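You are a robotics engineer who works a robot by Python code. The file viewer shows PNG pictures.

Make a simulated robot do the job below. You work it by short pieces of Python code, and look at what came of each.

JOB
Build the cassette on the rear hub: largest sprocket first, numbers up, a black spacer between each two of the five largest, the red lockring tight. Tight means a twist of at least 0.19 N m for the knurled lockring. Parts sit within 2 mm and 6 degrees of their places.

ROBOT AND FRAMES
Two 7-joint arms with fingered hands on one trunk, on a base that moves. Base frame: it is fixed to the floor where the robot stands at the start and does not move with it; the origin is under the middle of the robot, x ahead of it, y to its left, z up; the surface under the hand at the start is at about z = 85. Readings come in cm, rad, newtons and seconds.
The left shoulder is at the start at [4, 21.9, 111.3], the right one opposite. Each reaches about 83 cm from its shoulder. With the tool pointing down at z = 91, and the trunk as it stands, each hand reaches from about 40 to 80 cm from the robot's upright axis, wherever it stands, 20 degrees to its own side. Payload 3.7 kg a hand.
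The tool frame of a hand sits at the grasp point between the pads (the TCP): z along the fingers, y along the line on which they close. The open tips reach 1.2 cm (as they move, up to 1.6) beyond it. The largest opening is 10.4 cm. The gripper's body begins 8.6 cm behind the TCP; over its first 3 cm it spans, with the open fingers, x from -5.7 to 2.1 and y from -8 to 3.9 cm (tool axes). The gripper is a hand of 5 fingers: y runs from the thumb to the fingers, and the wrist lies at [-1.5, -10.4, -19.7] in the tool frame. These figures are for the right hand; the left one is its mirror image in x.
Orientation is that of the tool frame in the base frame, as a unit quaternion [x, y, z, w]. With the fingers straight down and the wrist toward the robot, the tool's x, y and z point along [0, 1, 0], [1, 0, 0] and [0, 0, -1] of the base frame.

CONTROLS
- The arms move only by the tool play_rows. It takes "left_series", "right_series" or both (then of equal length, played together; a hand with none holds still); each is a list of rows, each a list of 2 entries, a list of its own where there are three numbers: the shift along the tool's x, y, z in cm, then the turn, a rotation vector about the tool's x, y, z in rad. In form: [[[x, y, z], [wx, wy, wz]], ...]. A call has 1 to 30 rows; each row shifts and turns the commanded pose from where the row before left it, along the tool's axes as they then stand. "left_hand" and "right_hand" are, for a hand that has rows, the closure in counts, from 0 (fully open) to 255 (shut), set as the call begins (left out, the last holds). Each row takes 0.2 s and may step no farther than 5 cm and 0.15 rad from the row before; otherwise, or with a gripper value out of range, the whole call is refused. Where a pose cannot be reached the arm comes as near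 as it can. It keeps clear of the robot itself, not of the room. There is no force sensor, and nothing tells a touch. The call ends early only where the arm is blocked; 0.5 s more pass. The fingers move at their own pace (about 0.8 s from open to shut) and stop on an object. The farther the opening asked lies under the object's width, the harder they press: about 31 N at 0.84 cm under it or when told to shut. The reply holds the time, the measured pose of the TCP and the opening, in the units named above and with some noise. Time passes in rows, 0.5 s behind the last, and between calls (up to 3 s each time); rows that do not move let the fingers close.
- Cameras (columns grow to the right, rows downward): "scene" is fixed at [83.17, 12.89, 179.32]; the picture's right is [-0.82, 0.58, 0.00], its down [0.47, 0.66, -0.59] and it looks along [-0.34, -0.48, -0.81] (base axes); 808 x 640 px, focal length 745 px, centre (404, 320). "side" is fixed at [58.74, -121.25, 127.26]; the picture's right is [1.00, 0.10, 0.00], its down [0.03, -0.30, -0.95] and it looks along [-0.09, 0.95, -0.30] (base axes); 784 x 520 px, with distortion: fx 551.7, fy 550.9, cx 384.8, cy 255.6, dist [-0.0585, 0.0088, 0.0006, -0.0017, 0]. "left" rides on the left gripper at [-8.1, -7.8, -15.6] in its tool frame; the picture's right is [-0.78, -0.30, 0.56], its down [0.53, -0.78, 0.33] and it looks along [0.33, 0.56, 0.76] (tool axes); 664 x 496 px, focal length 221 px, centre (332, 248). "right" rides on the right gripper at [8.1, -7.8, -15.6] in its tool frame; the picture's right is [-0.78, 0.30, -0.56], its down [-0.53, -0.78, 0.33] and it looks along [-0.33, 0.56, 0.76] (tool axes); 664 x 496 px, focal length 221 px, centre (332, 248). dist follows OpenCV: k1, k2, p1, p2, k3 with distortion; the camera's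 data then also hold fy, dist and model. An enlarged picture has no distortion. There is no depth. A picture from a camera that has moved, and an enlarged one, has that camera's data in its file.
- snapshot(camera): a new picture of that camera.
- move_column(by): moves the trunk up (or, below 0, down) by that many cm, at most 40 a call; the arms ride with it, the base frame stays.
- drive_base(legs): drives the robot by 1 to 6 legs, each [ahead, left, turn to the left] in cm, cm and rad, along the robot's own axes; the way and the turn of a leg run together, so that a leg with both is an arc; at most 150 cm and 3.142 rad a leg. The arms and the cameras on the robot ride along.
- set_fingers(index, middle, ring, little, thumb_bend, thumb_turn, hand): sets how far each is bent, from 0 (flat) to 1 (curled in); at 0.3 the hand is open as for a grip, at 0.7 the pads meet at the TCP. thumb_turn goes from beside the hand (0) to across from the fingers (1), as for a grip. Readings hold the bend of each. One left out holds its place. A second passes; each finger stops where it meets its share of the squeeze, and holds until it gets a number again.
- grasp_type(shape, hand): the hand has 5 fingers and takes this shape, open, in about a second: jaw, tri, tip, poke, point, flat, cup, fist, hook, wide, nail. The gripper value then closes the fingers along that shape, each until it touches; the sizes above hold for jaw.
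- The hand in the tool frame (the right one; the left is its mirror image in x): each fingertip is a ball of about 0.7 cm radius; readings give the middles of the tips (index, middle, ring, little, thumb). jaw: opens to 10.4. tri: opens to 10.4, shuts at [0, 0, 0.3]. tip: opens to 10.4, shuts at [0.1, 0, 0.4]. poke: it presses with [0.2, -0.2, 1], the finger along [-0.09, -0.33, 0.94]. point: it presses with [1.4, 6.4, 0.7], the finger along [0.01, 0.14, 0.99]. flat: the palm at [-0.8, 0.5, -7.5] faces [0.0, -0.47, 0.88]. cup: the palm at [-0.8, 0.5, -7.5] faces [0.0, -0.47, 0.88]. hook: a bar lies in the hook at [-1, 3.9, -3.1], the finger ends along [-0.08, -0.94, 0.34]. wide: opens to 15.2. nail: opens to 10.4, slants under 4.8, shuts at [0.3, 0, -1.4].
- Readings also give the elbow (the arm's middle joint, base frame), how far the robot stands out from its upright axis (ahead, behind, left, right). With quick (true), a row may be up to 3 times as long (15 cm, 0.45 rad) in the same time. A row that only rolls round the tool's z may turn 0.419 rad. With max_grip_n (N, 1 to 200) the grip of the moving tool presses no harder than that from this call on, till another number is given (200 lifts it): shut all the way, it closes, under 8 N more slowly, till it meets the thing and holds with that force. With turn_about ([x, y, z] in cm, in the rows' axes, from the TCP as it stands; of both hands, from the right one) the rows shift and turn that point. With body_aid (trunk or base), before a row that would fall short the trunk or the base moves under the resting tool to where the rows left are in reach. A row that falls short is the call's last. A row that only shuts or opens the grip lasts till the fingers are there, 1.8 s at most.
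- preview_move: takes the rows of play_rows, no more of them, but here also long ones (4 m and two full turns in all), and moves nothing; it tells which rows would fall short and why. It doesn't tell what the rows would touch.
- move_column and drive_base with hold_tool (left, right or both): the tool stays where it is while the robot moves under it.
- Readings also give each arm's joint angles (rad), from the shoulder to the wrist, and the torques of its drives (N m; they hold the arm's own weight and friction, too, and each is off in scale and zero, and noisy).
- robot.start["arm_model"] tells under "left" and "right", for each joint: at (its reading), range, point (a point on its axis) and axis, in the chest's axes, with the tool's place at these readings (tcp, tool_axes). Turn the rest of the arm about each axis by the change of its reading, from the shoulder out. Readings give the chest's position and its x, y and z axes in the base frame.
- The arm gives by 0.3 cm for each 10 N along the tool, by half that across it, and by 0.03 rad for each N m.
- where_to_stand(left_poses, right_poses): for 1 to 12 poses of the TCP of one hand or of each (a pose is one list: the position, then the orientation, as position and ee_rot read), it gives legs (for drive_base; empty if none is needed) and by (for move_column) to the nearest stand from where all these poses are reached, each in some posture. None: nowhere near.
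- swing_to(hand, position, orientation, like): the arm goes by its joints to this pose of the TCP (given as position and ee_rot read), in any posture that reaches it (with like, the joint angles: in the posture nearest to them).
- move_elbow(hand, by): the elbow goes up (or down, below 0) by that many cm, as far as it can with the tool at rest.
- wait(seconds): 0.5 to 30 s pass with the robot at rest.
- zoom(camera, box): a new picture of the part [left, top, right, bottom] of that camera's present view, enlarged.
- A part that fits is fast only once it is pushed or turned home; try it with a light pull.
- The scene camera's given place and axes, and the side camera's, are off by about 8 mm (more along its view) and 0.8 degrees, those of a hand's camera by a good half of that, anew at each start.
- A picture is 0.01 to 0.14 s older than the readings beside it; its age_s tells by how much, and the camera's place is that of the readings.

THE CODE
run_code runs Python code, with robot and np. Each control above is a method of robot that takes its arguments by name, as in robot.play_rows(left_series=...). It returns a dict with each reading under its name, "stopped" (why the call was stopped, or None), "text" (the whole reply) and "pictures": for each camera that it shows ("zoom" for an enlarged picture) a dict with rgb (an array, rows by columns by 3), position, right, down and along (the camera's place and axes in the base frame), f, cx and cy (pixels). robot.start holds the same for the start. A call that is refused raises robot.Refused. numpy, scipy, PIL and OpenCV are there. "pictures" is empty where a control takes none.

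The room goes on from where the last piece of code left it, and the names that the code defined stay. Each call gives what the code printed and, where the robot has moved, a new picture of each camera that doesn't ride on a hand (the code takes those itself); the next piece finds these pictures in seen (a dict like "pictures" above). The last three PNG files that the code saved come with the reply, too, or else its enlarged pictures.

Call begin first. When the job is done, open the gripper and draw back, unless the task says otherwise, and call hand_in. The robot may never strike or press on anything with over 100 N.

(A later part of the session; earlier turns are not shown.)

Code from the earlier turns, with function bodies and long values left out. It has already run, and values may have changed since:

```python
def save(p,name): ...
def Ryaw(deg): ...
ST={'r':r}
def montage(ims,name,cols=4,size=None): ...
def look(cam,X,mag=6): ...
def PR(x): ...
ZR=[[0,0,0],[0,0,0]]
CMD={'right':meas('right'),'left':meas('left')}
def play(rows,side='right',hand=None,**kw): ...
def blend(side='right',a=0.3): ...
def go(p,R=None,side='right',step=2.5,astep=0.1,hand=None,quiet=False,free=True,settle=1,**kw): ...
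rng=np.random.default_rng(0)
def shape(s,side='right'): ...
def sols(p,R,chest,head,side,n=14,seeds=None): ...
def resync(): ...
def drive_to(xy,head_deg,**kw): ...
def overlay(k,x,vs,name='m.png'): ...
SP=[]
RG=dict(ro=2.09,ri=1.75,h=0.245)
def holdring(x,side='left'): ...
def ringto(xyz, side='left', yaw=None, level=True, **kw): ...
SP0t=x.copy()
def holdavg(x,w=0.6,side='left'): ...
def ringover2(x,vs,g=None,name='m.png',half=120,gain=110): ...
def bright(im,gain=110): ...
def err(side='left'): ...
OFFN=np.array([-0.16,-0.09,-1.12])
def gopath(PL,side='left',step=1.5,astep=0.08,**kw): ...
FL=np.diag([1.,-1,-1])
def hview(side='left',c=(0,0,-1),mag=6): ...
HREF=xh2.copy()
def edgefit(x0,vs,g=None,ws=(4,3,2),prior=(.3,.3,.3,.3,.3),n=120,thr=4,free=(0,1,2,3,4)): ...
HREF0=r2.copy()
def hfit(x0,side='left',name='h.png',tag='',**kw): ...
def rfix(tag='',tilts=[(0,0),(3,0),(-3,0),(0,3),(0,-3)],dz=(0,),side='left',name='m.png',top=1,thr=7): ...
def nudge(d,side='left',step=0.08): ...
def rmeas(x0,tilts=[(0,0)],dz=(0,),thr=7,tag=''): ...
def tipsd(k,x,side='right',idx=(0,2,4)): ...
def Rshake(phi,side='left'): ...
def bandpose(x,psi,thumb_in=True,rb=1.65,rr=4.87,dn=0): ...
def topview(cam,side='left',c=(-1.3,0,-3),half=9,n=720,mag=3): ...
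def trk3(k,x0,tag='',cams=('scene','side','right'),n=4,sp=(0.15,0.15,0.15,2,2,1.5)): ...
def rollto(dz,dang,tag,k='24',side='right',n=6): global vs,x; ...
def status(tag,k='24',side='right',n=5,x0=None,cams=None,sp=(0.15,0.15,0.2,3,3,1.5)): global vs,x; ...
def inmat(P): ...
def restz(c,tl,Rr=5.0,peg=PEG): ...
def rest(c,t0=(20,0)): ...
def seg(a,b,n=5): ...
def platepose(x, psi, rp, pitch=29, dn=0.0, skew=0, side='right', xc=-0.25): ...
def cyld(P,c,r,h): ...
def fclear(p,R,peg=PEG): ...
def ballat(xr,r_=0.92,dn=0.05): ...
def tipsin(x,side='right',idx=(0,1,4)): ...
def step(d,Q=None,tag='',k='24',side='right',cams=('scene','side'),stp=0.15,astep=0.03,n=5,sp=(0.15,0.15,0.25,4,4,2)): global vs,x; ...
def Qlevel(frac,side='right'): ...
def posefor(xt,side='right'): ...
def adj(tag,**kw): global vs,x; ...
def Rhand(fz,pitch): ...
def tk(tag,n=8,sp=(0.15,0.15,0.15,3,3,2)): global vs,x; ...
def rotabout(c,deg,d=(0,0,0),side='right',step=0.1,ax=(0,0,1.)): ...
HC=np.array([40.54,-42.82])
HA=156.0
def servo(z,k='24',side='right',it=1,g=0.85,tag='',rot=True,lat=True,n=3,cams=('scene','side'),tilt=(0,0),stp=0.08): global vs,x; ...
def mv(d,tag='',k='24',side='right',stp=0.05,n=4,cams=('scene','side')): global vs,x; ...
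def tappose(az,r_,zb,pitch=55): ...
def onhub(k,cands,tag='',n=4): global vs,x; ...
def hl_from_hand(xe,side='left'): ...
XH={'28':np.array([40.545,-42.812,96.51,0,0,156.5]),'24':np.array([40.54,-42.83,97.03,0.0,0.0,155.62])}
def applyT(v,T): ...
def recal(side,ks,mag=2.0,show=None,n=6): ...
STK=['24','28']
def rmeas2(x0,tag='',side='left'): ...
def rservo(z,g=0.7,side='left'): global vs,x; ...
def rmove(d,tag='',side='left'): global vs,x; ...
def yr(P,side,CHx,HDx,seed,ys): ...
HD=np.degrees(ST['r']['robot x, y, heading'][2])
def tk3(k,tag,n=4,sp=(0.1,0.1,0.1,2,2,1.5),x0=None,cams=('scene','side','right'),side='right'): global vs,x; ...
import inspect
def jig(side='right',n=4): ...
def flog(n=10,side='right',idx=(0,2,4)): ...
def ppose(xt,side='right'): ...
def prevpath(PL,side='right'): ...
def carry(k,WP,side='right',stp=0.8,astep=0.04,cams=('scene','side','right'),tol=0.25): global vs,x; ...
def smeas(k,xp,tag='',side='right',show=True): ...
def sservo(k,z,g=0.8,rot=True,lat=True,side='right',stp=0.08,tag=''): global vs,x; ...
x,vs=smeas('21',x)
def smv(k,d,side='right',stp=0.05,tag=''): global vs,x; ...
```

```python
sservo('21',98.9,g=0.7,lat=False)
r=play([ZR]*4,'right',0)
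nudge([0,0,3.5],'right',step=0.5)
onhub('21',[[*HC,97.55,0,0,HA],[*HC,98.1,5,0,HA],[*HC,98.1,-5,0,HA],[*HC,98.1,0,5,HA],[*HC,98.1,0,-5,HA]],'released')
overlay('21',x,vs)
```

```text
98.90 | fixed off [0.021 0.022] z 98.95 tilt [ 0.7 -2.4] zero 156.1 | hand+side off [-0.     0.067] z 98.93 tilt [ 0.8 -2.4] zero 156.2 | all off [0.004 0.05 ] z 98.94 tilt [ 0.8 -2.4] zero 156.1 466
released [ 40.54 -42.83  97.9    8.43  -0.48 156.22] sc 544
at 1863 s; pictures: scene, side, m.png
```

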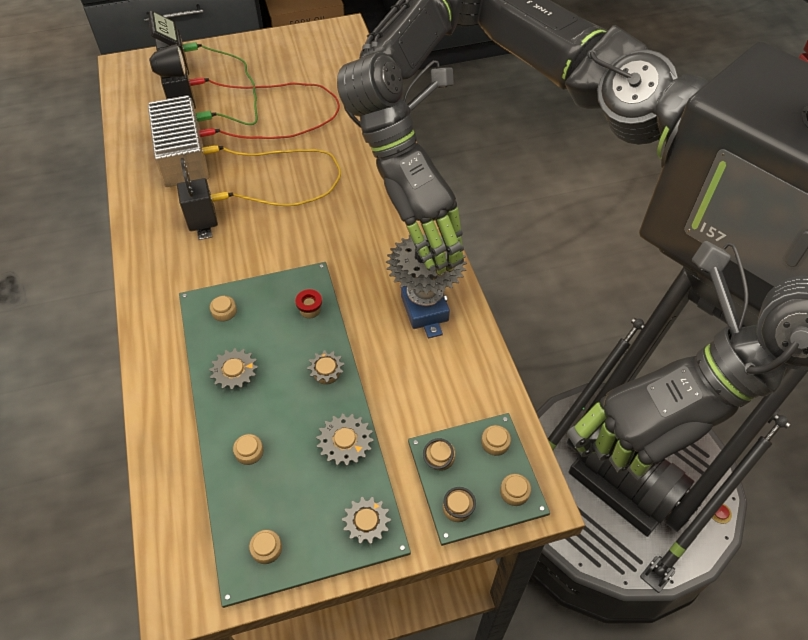

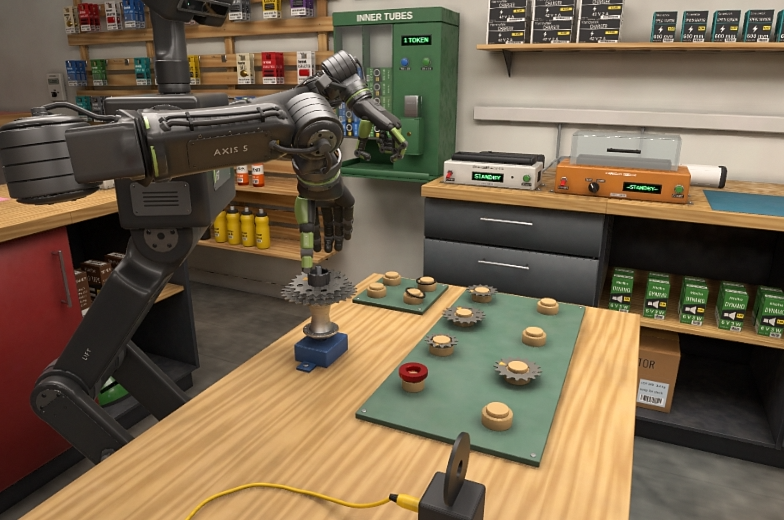

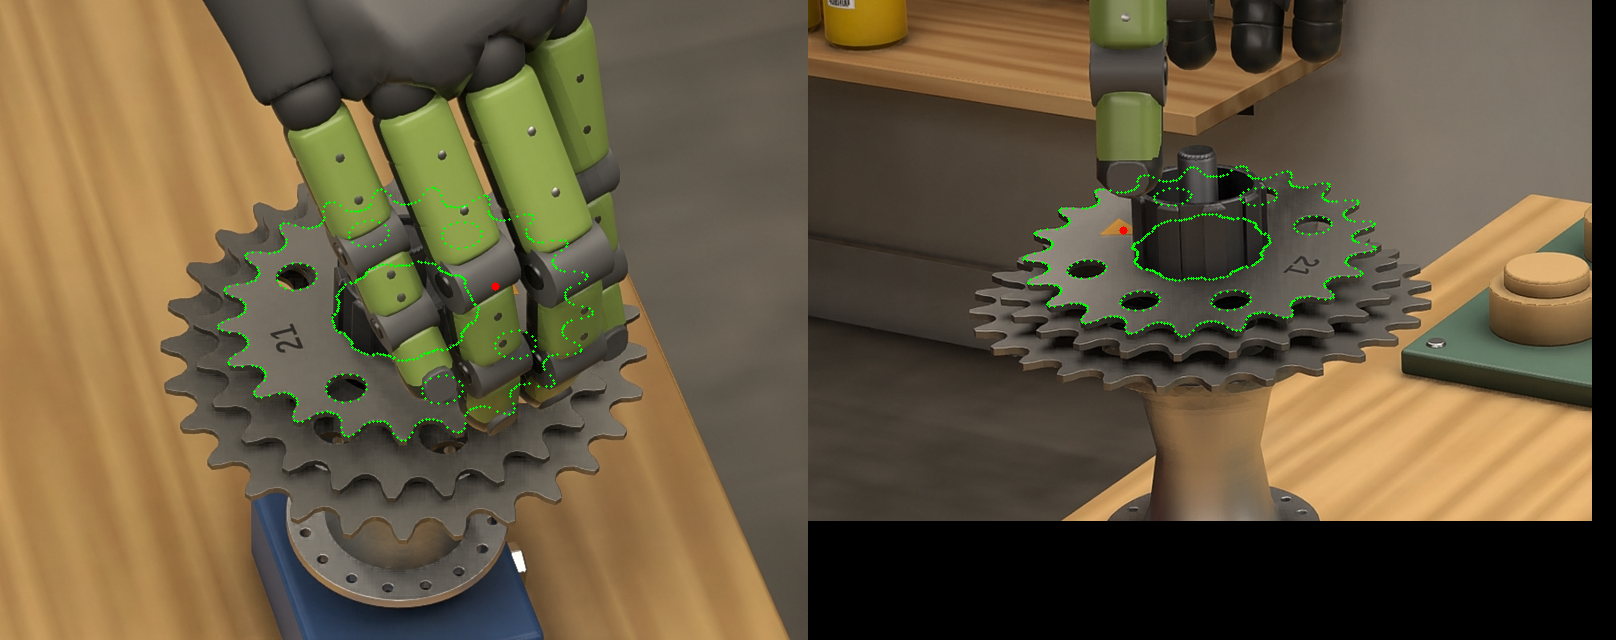

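```python
def tapdown(k,ztop,r_,side='right',tip=None,R=None):
    # open jaw hand, tool down; tips over the high side
    global x,vs
    t,Rd=PR(x); n=Rd[:,2]; e=-n[:2]/np.linalg.norm(n[:2]); zc=x[2]+r_*np.linalg.norm(n[:2])
    R=CMD[side][1] if R is None else R
    tip=np.array(ST['r'][side+'_fingertips'])[:2].mean(0) if tip is None else tip
    P=lambda zb:np.r_[HC+r_*e,zb]-R@tip
    go(P(max(zc+2.0,101.6)),R,side=side,step=0.7,quiet=True); go(P(zc+1.05),R,side=side,step=0.4,quiet=True,free=False)
    zb=zc+1.05
    while zb>ztop+0.9:
        zb-=0.15; go(P(zb),R,side=side,step=0.08,quiet=True,free=False)
        onhub(k,[x,[*HC,ztop,0,0,HA]],'zb %.2f'%zb,n=2)
        if abs(x[2]-ztop)<0.08 and np.hypot(*x[3:5])<1.5: break
    nudge([0,0,3.5],side,step=0.5)
    onhub(k,[x,[*HC,ztop,0,0,HA]],'after')
tapdown('21',97.55,3.6,R=Ryaw(90)); overlay('21',x,vs)
```

```text
zb 99.33 [ 40.55 -42.82  97.9    8.46  -0.49 156.21] sc 469
zb 99.18 [ 40.55 -42.82  97.9    8.45  -0.49 156.23] sc 465
zb 99.03 [ 40.55 -42.79  97.54   0.14   0.05 156.26] sc 458
after [ 40.55 -42.8   97.54   0.13   0.09 156.21] sc 653
at 1870 s; pictures: scene, side, m.png
```

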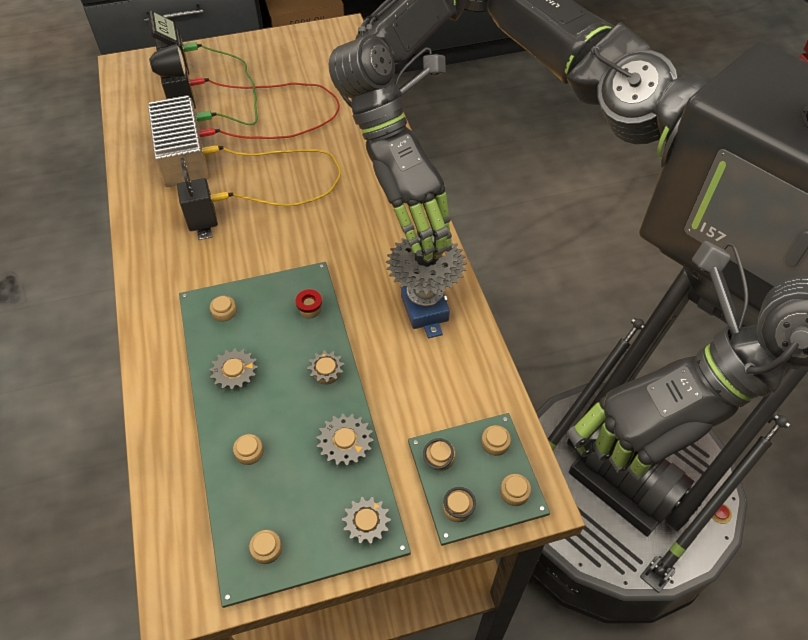

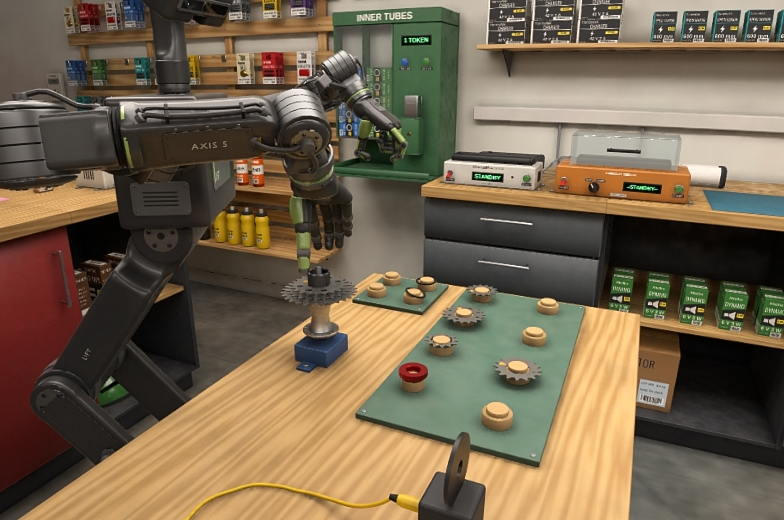

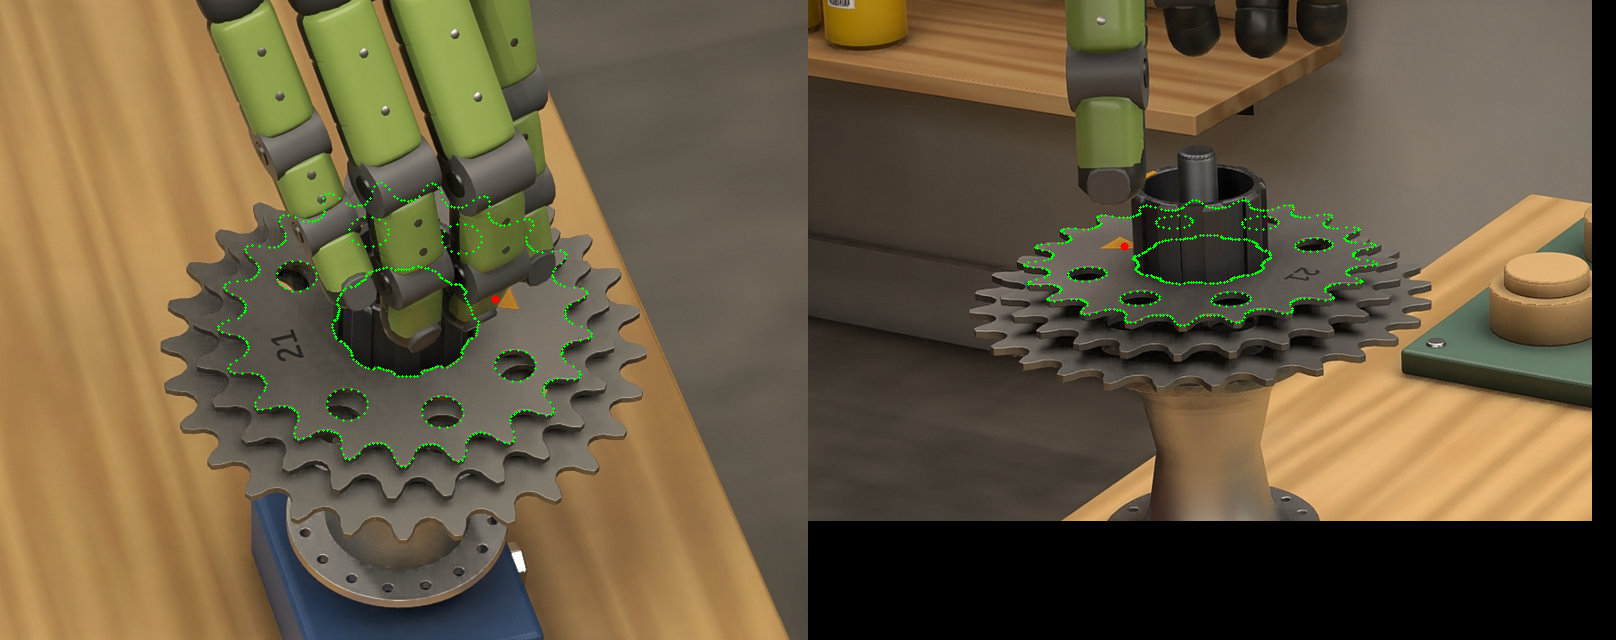

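```python
XH['21']=np.r_[x[:3],0,0,x[5]]; print(STK)
STK=['21','24','28']
nudge([0,0,3],'right',step=1.0)
gopath([([52,-48,107],Ryaw(70)),([66,-58,108],Ryaw(40))],'right',step=2.0)
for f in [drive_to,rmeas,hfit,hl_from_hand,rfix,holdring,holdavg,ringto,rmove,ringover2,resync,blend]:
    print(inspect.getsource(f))
print(OFFN,HREF0,SP,SP0t)
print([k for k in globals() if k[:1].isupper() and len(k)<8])
save(look('scene',[54,-17,88],5)['rgb'],'m.png') if 1 else None
```

```text
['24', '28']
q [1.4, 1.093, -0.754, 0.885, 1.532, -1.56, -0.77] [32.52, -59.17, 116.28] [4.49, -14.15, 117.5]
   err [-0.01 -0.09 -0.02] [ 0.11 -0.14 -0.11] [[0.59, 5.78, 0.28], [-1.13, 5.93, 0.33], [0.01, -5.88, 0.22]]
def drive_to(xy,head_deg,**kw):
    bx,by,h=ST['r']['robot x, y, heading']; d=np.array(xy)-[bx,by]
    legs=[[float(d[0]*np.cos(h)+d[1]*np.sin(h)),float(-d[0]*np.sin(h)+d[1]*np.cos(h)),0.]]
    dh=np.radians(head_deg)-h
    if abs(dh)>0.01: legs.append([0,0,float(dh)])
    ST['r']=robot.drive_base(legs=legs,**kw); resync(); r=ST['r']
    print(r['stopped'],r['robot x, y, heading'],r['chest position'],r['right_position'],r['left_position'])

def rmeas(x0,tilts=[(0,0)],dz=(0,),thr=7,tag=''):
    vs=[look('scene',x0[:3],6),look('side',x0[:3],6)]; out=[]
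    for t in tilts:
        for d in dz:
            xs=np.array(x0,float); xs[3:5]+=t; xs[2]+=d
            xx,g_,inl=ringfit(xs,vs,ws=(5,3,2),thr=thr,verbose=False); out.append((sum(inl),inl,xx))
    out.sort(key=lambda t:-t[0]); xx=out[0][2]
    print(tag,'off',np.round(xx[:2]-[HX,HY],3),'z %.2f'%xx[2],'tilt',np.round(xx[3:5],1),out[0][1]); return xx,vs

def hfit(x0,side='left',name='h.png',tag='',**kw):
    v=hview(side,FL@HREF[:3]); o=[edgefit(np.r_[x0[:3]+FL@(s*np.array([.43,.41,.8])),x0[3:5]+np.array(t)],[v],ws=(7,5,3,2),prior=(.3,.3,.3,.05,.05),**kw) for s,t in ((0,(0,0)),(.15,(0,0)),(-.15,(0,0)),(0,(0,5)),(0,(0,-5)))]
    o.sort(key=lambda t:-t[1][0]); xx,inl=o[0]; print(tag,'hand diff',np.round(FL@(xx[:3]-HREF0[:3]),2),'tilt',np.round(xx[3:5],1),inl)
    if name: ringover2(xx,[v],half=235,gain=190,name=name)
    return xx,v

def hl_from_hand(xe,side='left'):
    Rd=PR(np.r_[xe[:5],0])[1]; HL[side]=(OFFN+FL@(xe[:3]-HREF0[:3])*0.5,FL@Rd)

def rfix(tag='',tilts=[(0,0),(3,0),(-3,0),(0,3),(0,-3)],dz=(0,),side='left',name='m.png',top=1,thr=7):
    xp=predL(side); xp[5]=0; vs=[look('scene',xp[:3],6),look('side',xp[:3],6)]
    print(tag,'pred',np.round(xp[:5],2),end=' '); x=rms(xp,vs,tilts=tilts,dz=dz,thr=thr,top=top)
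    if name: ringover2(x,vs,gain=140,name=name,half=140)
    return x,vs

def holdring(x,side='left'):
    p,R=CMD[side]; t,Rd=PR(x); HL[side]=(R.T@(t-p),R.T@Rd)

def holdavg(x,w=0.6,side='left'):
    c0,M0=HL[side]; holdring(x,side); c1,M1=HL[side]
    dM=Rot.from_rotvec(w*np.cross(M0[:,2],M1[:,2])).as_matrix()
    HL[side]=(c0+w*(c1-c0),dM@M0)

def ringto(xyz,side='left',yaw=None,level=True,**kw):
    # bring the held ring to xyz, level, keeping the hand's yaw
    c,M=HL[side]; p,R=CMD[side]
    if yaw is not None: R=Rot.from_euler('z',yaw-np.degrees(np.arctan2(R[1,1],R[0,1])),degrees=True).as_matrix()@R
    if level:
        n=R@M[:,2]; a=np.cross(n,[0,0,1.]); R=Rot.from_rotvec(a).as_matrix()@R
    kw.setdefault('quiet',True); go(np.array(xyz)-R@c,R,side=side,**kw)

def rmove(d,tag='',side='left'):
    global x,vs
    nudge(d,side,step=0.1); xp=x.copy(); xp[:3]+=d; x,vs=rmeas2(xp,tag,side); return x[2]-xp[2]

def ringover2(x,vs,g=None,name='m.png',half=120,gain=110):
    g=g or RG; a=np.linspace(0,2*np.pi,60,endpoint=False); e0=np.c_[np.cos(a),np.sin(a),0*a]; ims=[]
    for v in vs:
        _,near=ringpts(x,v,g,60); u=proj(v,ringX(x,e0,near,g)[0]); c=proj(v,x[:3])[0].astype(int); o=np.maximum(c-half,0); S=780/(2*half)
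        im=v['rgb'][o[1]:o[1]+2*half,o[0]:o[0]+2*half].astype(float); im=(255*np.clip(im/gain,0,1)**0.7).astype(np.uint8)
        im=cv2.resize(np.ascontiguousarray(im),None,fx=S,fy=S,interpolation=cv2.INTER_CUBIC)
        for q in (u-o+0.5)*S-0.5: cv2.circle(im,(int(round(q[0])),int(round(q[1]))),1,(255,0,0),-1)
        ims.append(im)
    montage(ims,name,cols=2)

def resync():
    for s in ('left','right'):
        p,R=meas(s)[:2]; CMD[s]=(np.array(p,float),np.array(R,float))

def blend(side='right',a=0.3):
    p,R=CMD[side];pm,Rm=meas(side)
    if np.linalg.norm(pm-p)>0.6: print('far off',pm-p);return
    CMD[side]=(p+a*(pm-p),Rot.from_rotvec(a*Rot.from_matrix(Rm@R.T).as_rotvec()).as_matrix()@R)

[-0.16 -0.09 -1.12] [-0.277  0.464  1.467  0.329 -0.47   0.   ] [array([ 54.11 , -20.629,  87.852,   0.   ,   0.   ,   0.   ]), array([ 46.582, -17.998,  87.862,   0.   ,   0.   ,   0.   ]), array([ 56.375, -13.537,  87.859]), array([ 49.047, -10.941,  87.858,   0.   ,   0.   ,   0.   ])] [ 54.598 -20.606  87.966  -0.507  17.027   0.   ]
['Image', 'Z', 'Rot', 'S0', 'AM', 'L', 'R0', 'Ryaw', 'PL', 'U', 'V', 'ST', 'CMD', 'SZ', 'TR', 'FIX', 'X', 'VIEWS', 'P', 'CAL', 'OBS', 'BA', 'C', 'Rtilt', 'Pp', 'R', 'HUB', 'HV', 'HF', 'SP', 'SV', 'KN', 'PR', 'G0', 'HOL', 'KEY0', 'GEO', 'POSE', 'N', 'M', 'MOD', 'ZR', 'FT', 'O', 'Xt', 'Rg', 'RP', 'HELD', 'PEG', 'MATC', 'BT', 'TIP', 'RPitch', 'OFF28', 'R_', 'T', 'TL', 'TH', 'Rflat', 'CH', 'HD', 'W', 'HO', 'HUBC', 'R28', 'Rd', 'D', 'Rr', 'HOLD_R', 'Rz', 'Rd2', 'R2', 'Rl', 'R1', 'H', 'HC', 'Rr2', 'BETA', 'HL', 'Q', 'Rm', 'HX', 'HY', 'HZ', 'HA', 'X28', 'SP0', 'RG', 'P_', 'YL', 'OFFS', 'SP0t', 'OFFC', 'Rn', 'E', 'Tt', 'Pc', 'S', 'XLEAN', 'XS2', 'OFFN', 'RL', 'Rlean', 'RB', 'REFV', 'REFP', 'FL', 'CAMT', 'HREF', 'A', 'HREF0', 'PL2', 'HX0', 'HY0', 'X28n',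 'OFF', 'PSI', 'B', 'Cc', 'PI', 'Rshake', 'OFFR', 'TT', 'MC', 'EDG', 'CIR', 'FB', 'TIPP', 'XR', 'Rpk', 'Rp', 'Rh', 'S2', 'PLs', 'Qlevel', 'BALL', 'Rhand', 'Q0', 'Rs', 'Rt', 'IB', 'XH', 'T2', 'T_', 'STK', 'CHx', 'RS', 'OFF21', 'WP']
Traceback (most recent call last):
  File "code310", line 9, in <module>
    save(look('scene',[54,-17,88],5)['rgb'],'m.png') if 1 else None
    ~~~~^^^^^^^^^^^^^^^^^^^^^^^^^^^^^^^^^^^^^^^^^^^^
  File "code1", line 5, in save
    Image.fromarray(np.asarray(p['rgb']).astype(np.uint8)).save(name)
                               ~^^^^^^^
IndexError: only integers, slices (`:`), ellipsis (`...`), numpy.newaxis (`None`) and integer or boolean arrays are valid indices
at 1875 s; pictures: scene, side, 3590_zoom.png
```

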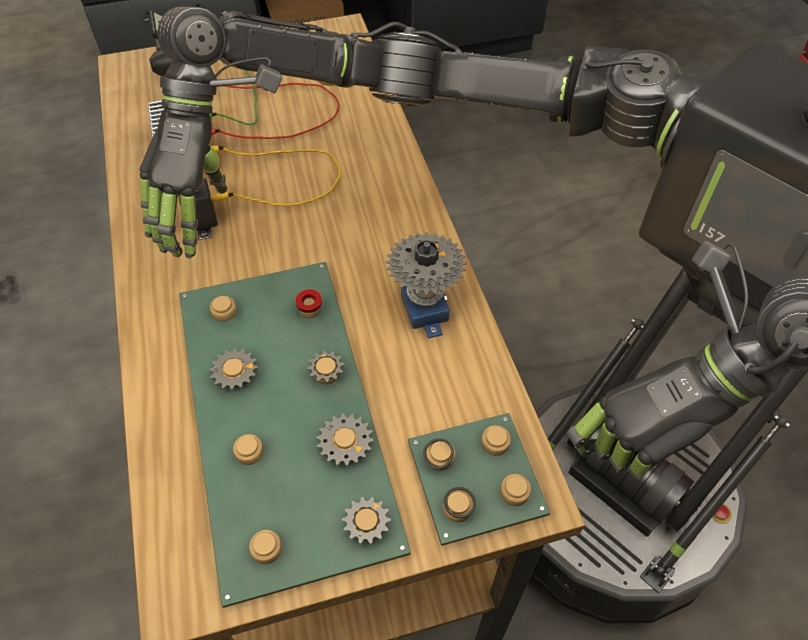

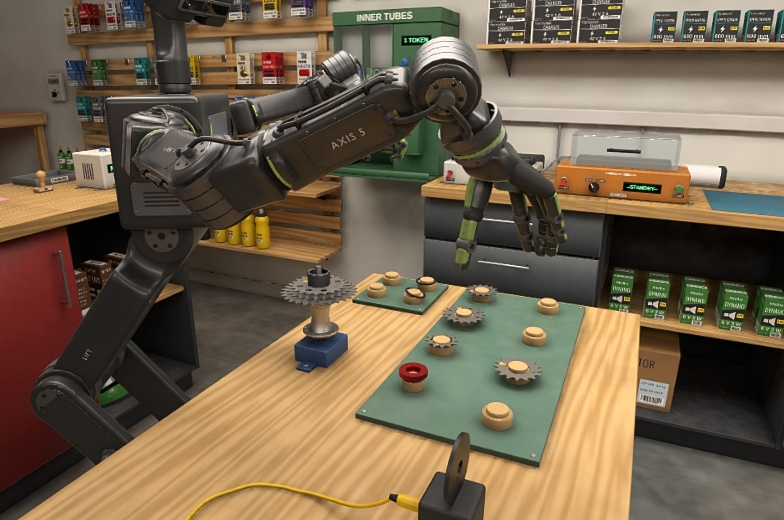

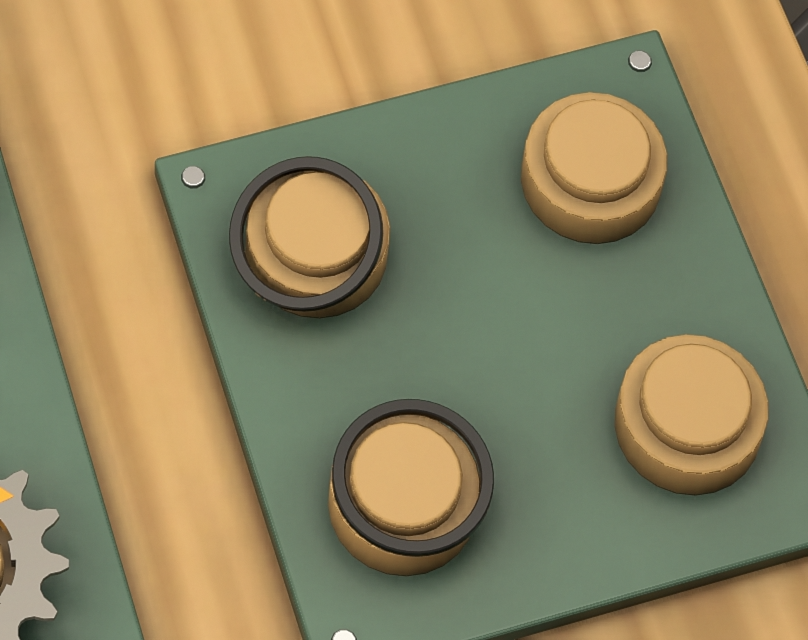

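```python
go([68,-47,109],Ryaw(40),step=2.0)
drive_to((0.73,-25.6),10.1)
r=ST['r']; CH=np.array(r['chest position']); print(HD); HD_old=HD
print(r['text'])
save(look('scene',[54,-17,88],5),'m.png')
```

```text
go right [ 68. -47. 109.] yaw 40.0 err [ 0.03  0.21 -0.08] [ 0.16 -0.2  -0.16] q [ 1.36  0.99 -0.76  1.13  1.47 -1.5  -0.46]
None [0.97, -25.77, 0.176] [1.29, -26.03, 117.54] [64.54, -58.73, 108.91] [42.43, -14.11, 110.17]
9.854874076250159
clock: 1879.0
left_position: [42.43, -14.11, 110.17]
left_ee_rot: [0.819, 0.574, 0.001, 0.0]
left_width: 4.82
left_shape: nail
left_bend: [0.6, 0.93, 0.95, 0.96, 0.39, 1.0]
left_fingertips: [[-0.13, 3.08, -1.4], [0.95, -0.3, -4.68], [2.48, -0.73, -5.58], [3.71, -0.85, -6.2], [-0.13, -3.1, -1.34]]
left_joint angles: [1.799, 0.642, -1.391, 2.075, 1.36, -1.374, 0.96]
left_joint torques: [12.26, 0.35, 5.73, -1.46, -0.6, 0.56, -0.05]
left_elbow: [23.48, 18.03, 123.89]
right_position: [64.54, -58.73, 108.91]
right_ee_rot: [0.425, 0.905, 0.0, -0.001]
right_width: 9.81
right_shape: jaw
right_bend: [0.31, 0.3, 0.3, 0.31, 0.33, 0.98]
right_fingertips: [[0.59, 5.78, 0.28], [-1.13, 5.93, 0.33], [-2.76, 5.9, -0.01], [-4.35, 5.64, -1.84], [0.01, -5.88, 0.22]]
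right_joint angles: [1.367, 0.991, -0.763, 1.134, 1.468, -1.508, -0.461]
right_joint torques: [13.95, 1.88, 4.71, 2.59, 0.23, 0.62, 0.09]
right_elbow: [31.08, -68.68, 115.19]
trunk travel left (down, up): [-41.3, 5.9]
robot x, y, heading: [0.97, -25.77, 0.176]
stands out: [65.0, 33.5, 45.8, 55.7]
chest position: [1.29, -26.03, 117.54]
chest axes: [[0.9848, 0.1734, -0.0021], [-0.1734, 0.9848, 0.0019], [0.0024, -0.0015, 1.0]]
at 1879 s; pictures: scene, side, m.png
```

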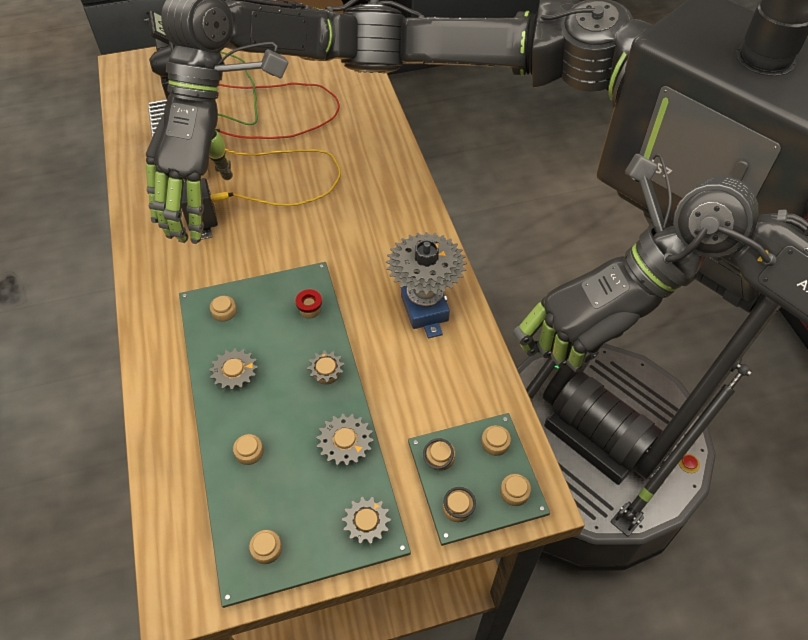

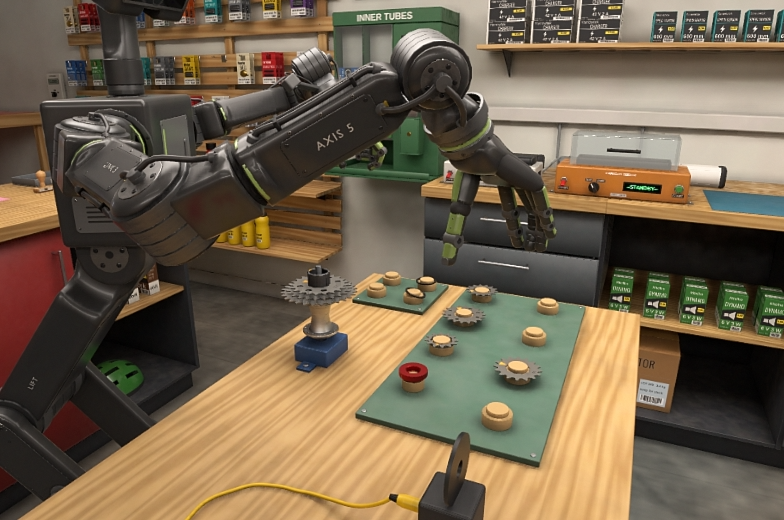

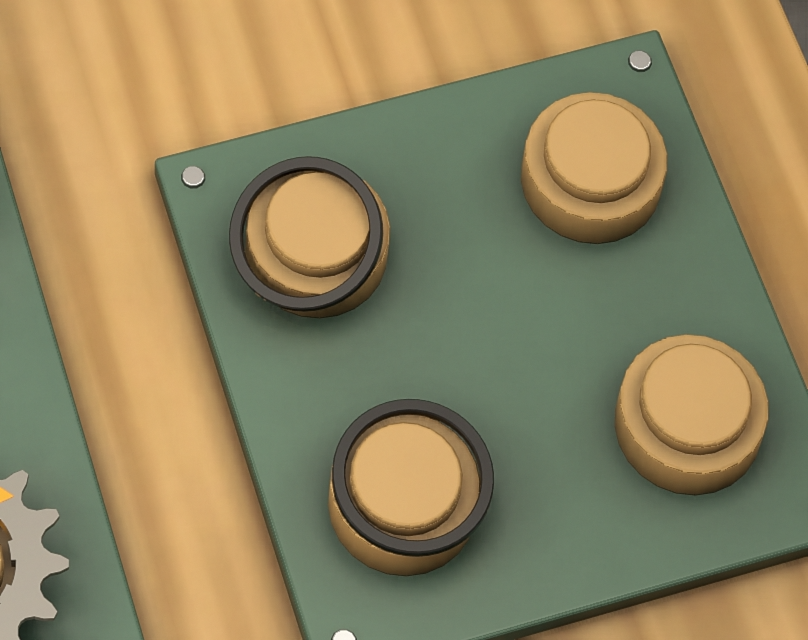

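```python
HD=np.degrees(0.176)
xs,vs=rmeas(np.r_[SP[2][:3],0,0,0],dz=(0,0.05,-0.05)); print(xs)
for y_ in (-58,-70,-80,-90):
    s=sols(np.r_[xs[:2],87],Ryaw(y_),CH,HD,'left',n=0,seeds=[np.array(ST['r']['left_joint angles'])]); print(y_,[(round(a[0],2),np.round(a[1],2)) for a in s[:1]])
shape('nail','left'); r=play([ZR]*3,'left',140,max_grip_n=200); print(r['left_width'],r['left_fingertips'])
Rl=Ryaw(-78); pl=np.r_[xs[:2],87.86]-Rl@OFFN
print(prevpath([([52,-14,100],Ryaw(-50)),(pl+[0,0,3],Rl),(pl,Rl)],'left'))
gopath([([52,-14,100],Ryaw(-50)),(pl+[0,0,3],Rl)],'left',step=2.0)
go(pl+[0,0,1.2],Rl,side='left',step=0.5)
montage([bright(look(c,xs[:3],6)['rgb'],200) for c in ('scene','side','left')],'m.png',cols=2)
```

```text
off [15.84  29.292] z 87.86 tilt [ 0.3 -0.2] [163, 88]
[ 56.375 -13.538  87.858   0.309  -0.162   0.   ]
-58 [(np.float64(0.82), array([ 1.33,  0.41, -1.53,  1.24,  1.66, -0.86, -0.48]))]
-70 [(np.float64(0.76), array([ 1.31,  0.36, -1.47,  1.1 ,  1.8 , -0.99, -0.81]))]
-80 [(np.float64(0.7), array([ 1.31,  0.3 , -1.43,  0.97,  1.88, -1.12, -1.06]))]
-90 [(np.float64(0.62), array([ 1.31,  0.22, -1.41,  0.81,  1.93, -1.25, -1.3 ]))]
4.75 [[-0.13, 2.97, -1.44], [0.86, -0.4, -4.77], [2.48, -0.73, -5.58], [3.71, -0.85, -6.2], [-0.08, -3.15, -1.39]]
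every row is in reach
left fingertips at the last pose, as now bent (base frame): [[57.2, -16.6, 88.0], [57.5, -13.1, 91.3], [59.0, -12.4, 92.2], [60.1, -12.1, 92.8], [55.9, -10.6, 88.0]]
q [1.325, 0.325, -1.349, 1.037, 1.819, -1.157, -0.96] [28.95, 9.86, 109.67] [1.39, -25.83, 116.99]
   err [ 0.06 -0.02 -0.08] [-0.25  0.05  0.04] [[-0.13, 2.97, -1.44], [0.86, -0.4, -4.77], [-0.08, -3.15, -1.39]]
go left [ 56.55  -13.592  87.94 ] yaw -78.0 err [ 0.22  0.06 -0.03] [-0.11 -0.01  0.17] q [ 1.3   0.32 -1.35  1.02  1.81 -1.14 -0.98]
at 1886 s; pictures: scene, side, m.png
```

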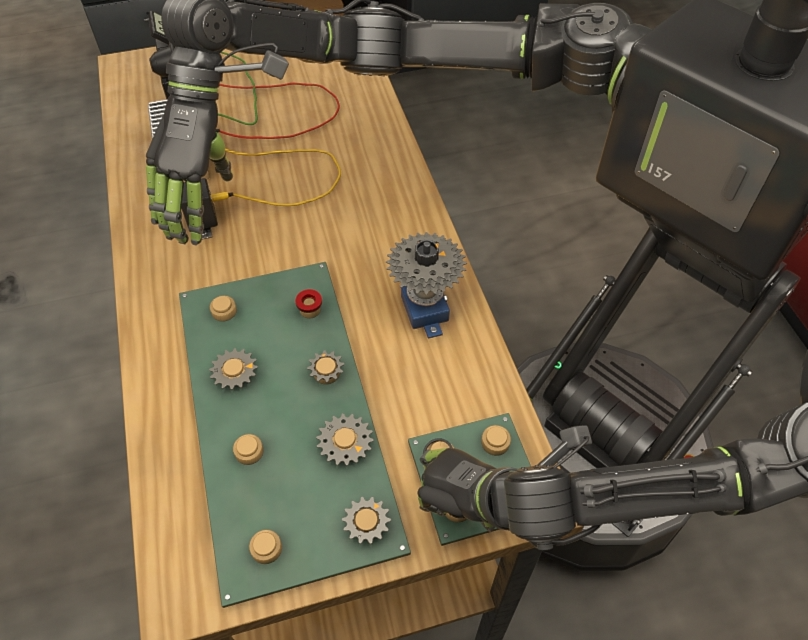

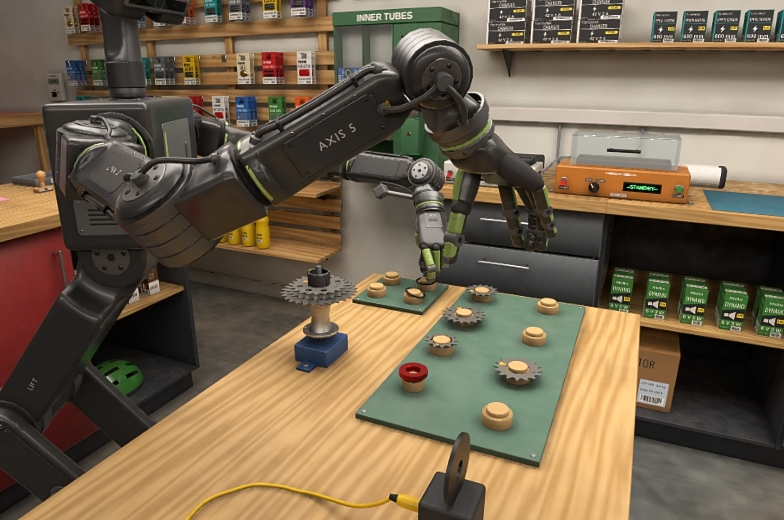

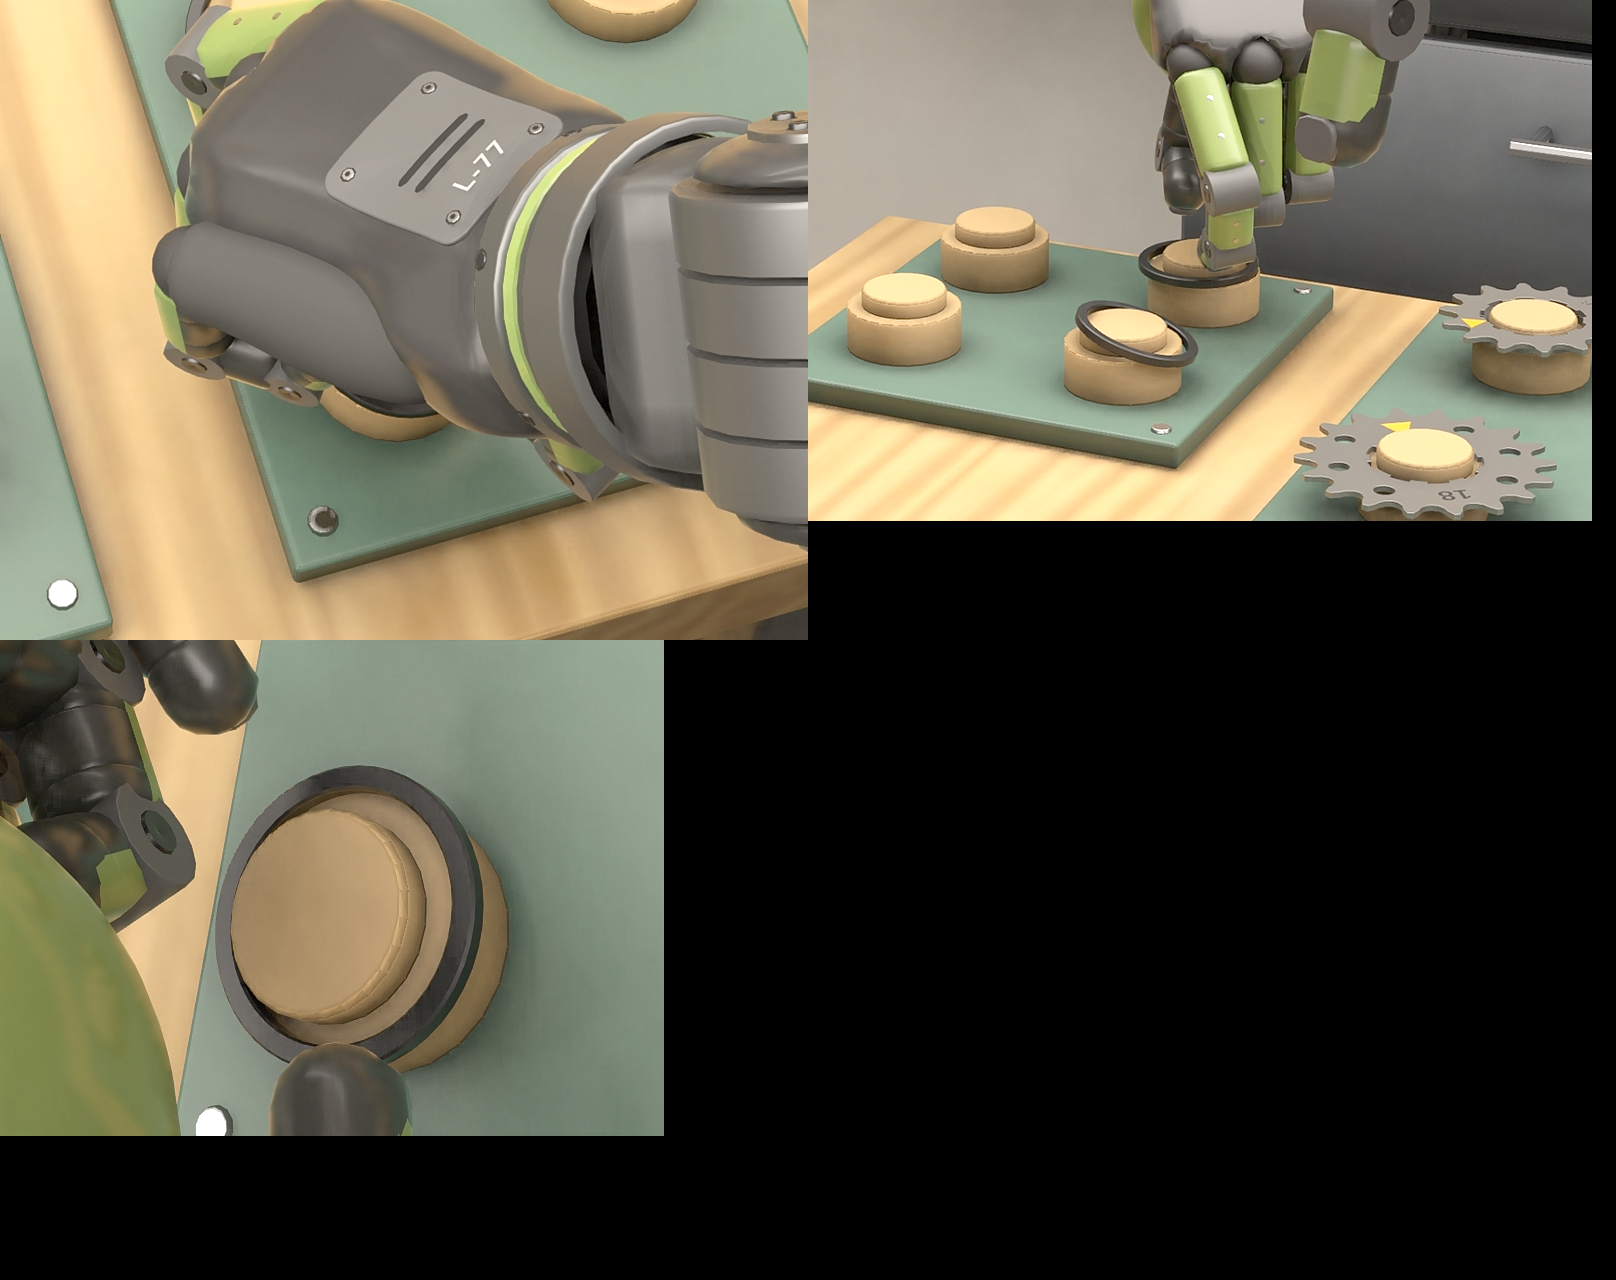

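```python
go(pl,Rl,side='left',step=0.3,free=False,settle=2)
xe,v=hfit(HREF0)
```

```text
go left [ 56.55  -13.592  86.74 ] yaw -78.0 err [ 0.02 -0.06 -0.22] [ 0.25 -0.2   0.17] q [ 1.28  0.31 -1.35  1.01  1.79 -1.12 -0.99]
 hand diff [-0.1  -0.17 -0.13] tilt [2.  1.4] [85]
at 1888 s; pictures: scene, side, h.png
```

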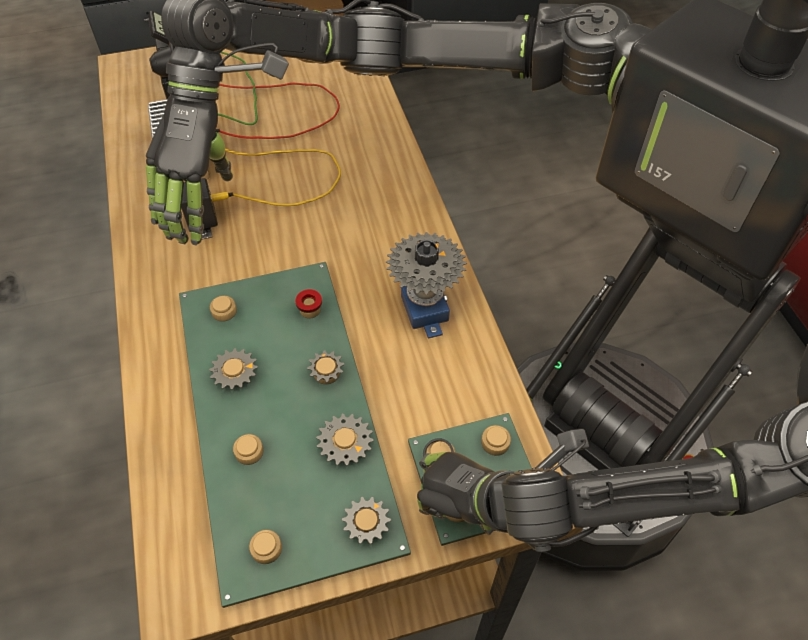

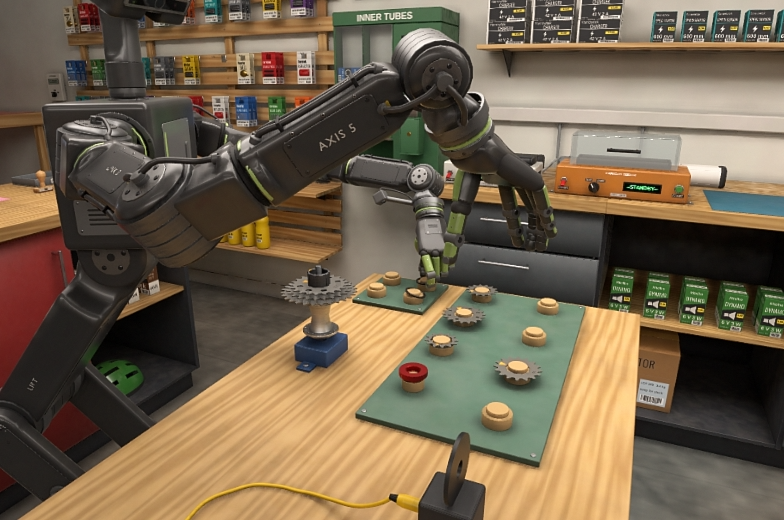

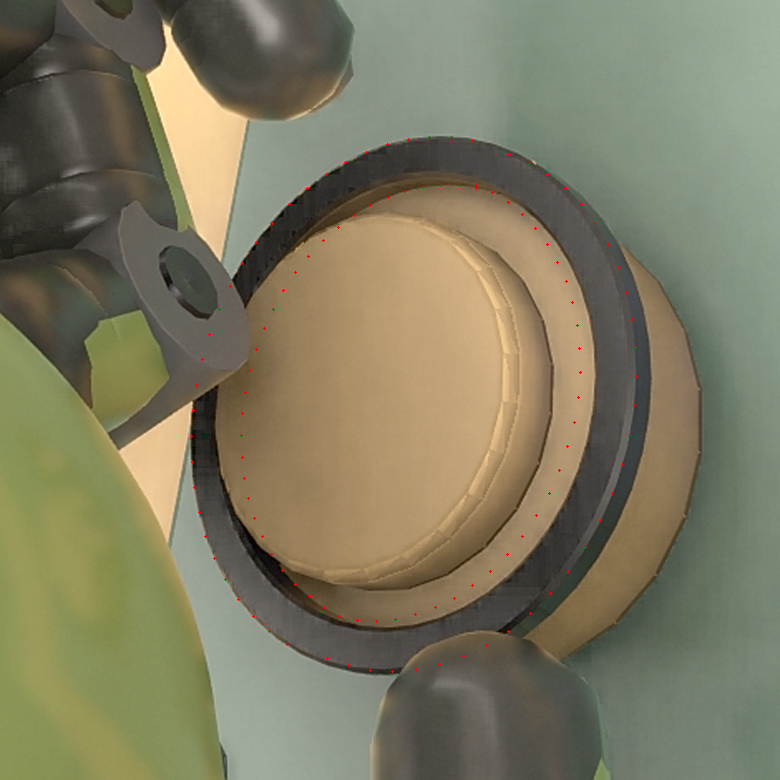

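```python
print(RG)
print(HREF,HREF0,FL)
save(look('side',xs[:3],6),'m.png')
```

```text
{'ro': 2.09, 'ri': 1.75, 'h': 0.245}
[-0.307  0.535  1.508 -0.325 -1.958  0.   ] [-0.277  0.464  1.467  0.329 -0.47   0.   ] [[ 1.  0.  0.]
 [ 0. -1.  0.]
 [ 0.  0. -1.]]
at 1888 s; pictures: m.png
```

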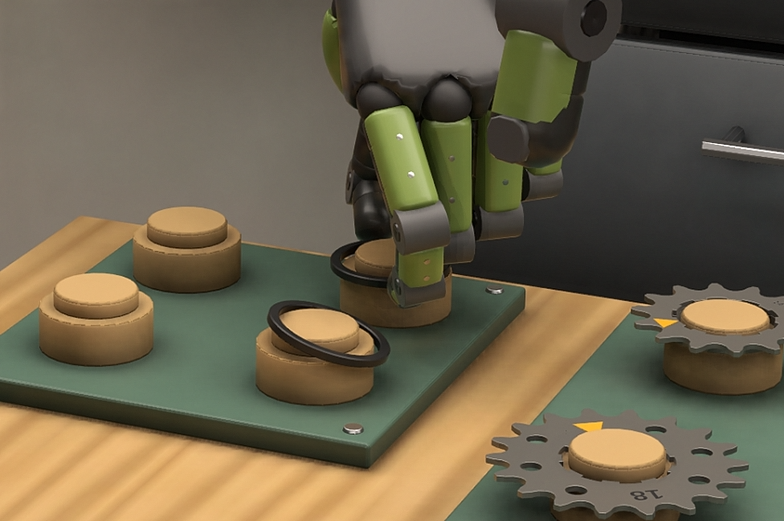

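```python
def hfit2(x0,side='left',name='h.png',tag='',n=14,tl=2):
    v=hview(side,FL@HREF[:3]); o=[]
    for i in range(n):
        d=FL@(rng.normal()*0.25*np.array([.43,.41,.8]))+rng.normal(size=3)*0.08 if i else np.zeros(3)
        o.append(edgefit(np.r_[x0[:3]+d,x0[3:5]+(rng.normal(size=2)*tl if i else 0)],[v],ws=(7,5,3,2),prior=(.3,.3,.3,.05,.05)))
    o.sort(key=lambda t:-t[1][0]); xx,inl=o[0]; print(tag,'hand diff',np.round(FL@(xx[:3]-HREF0[:3]),2),'tilt',np.round(xx[3:5],1),inl,[a[1][0] for a in o[:5]])
    if name: ringover2(xx,[v],half=235,gain=190,name=name)
    return xx,v
xe,v=hfit2(HREF0,n=24)
```

```text
hand diff [-0.2  -0.27 -0.21] tilt [ 0.  -0.3] [157] [157, 155, 155, 155, 152]
at 1888 s; pictures: h.png
```

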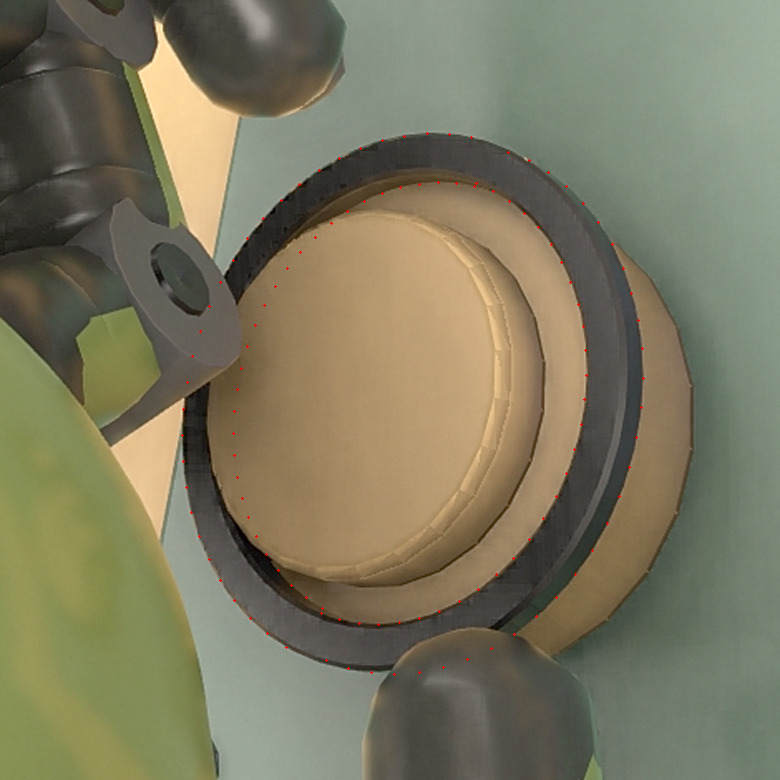

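```python
def hcenter(it=2,tol=0.07,side='left'):
    global xe
    for i in range(it):
        d=FL@(xe[:3]-HREF0[:3])
        if np.abs(d).max()<tol: break
        nudge(CMD[side][1]@d*0.9,side,step=0.1); xe,v=hfit2(HREF0,n=12)
hcenter(3)
err('left')
```

```text
hand diff [ 0.08  0.02 -0.02] tilt [ 0.  -0.4] [156] [156, 156, 153, 153, 152]
 hand diff [0.03 0.01 0.07] tilt [-0.1 -0.4] [157] [157, 154, 154, 154, 153]
   err [-0.16  0.08 -0.01] [ 0.25 -0.2   0.17] [[-0.13, 2.97, -1.44], [0.86, -0.4, -4.77], [-0.08, -3.15, -1.39]]
at 1890 s; pictures: scene, side, h.png
```

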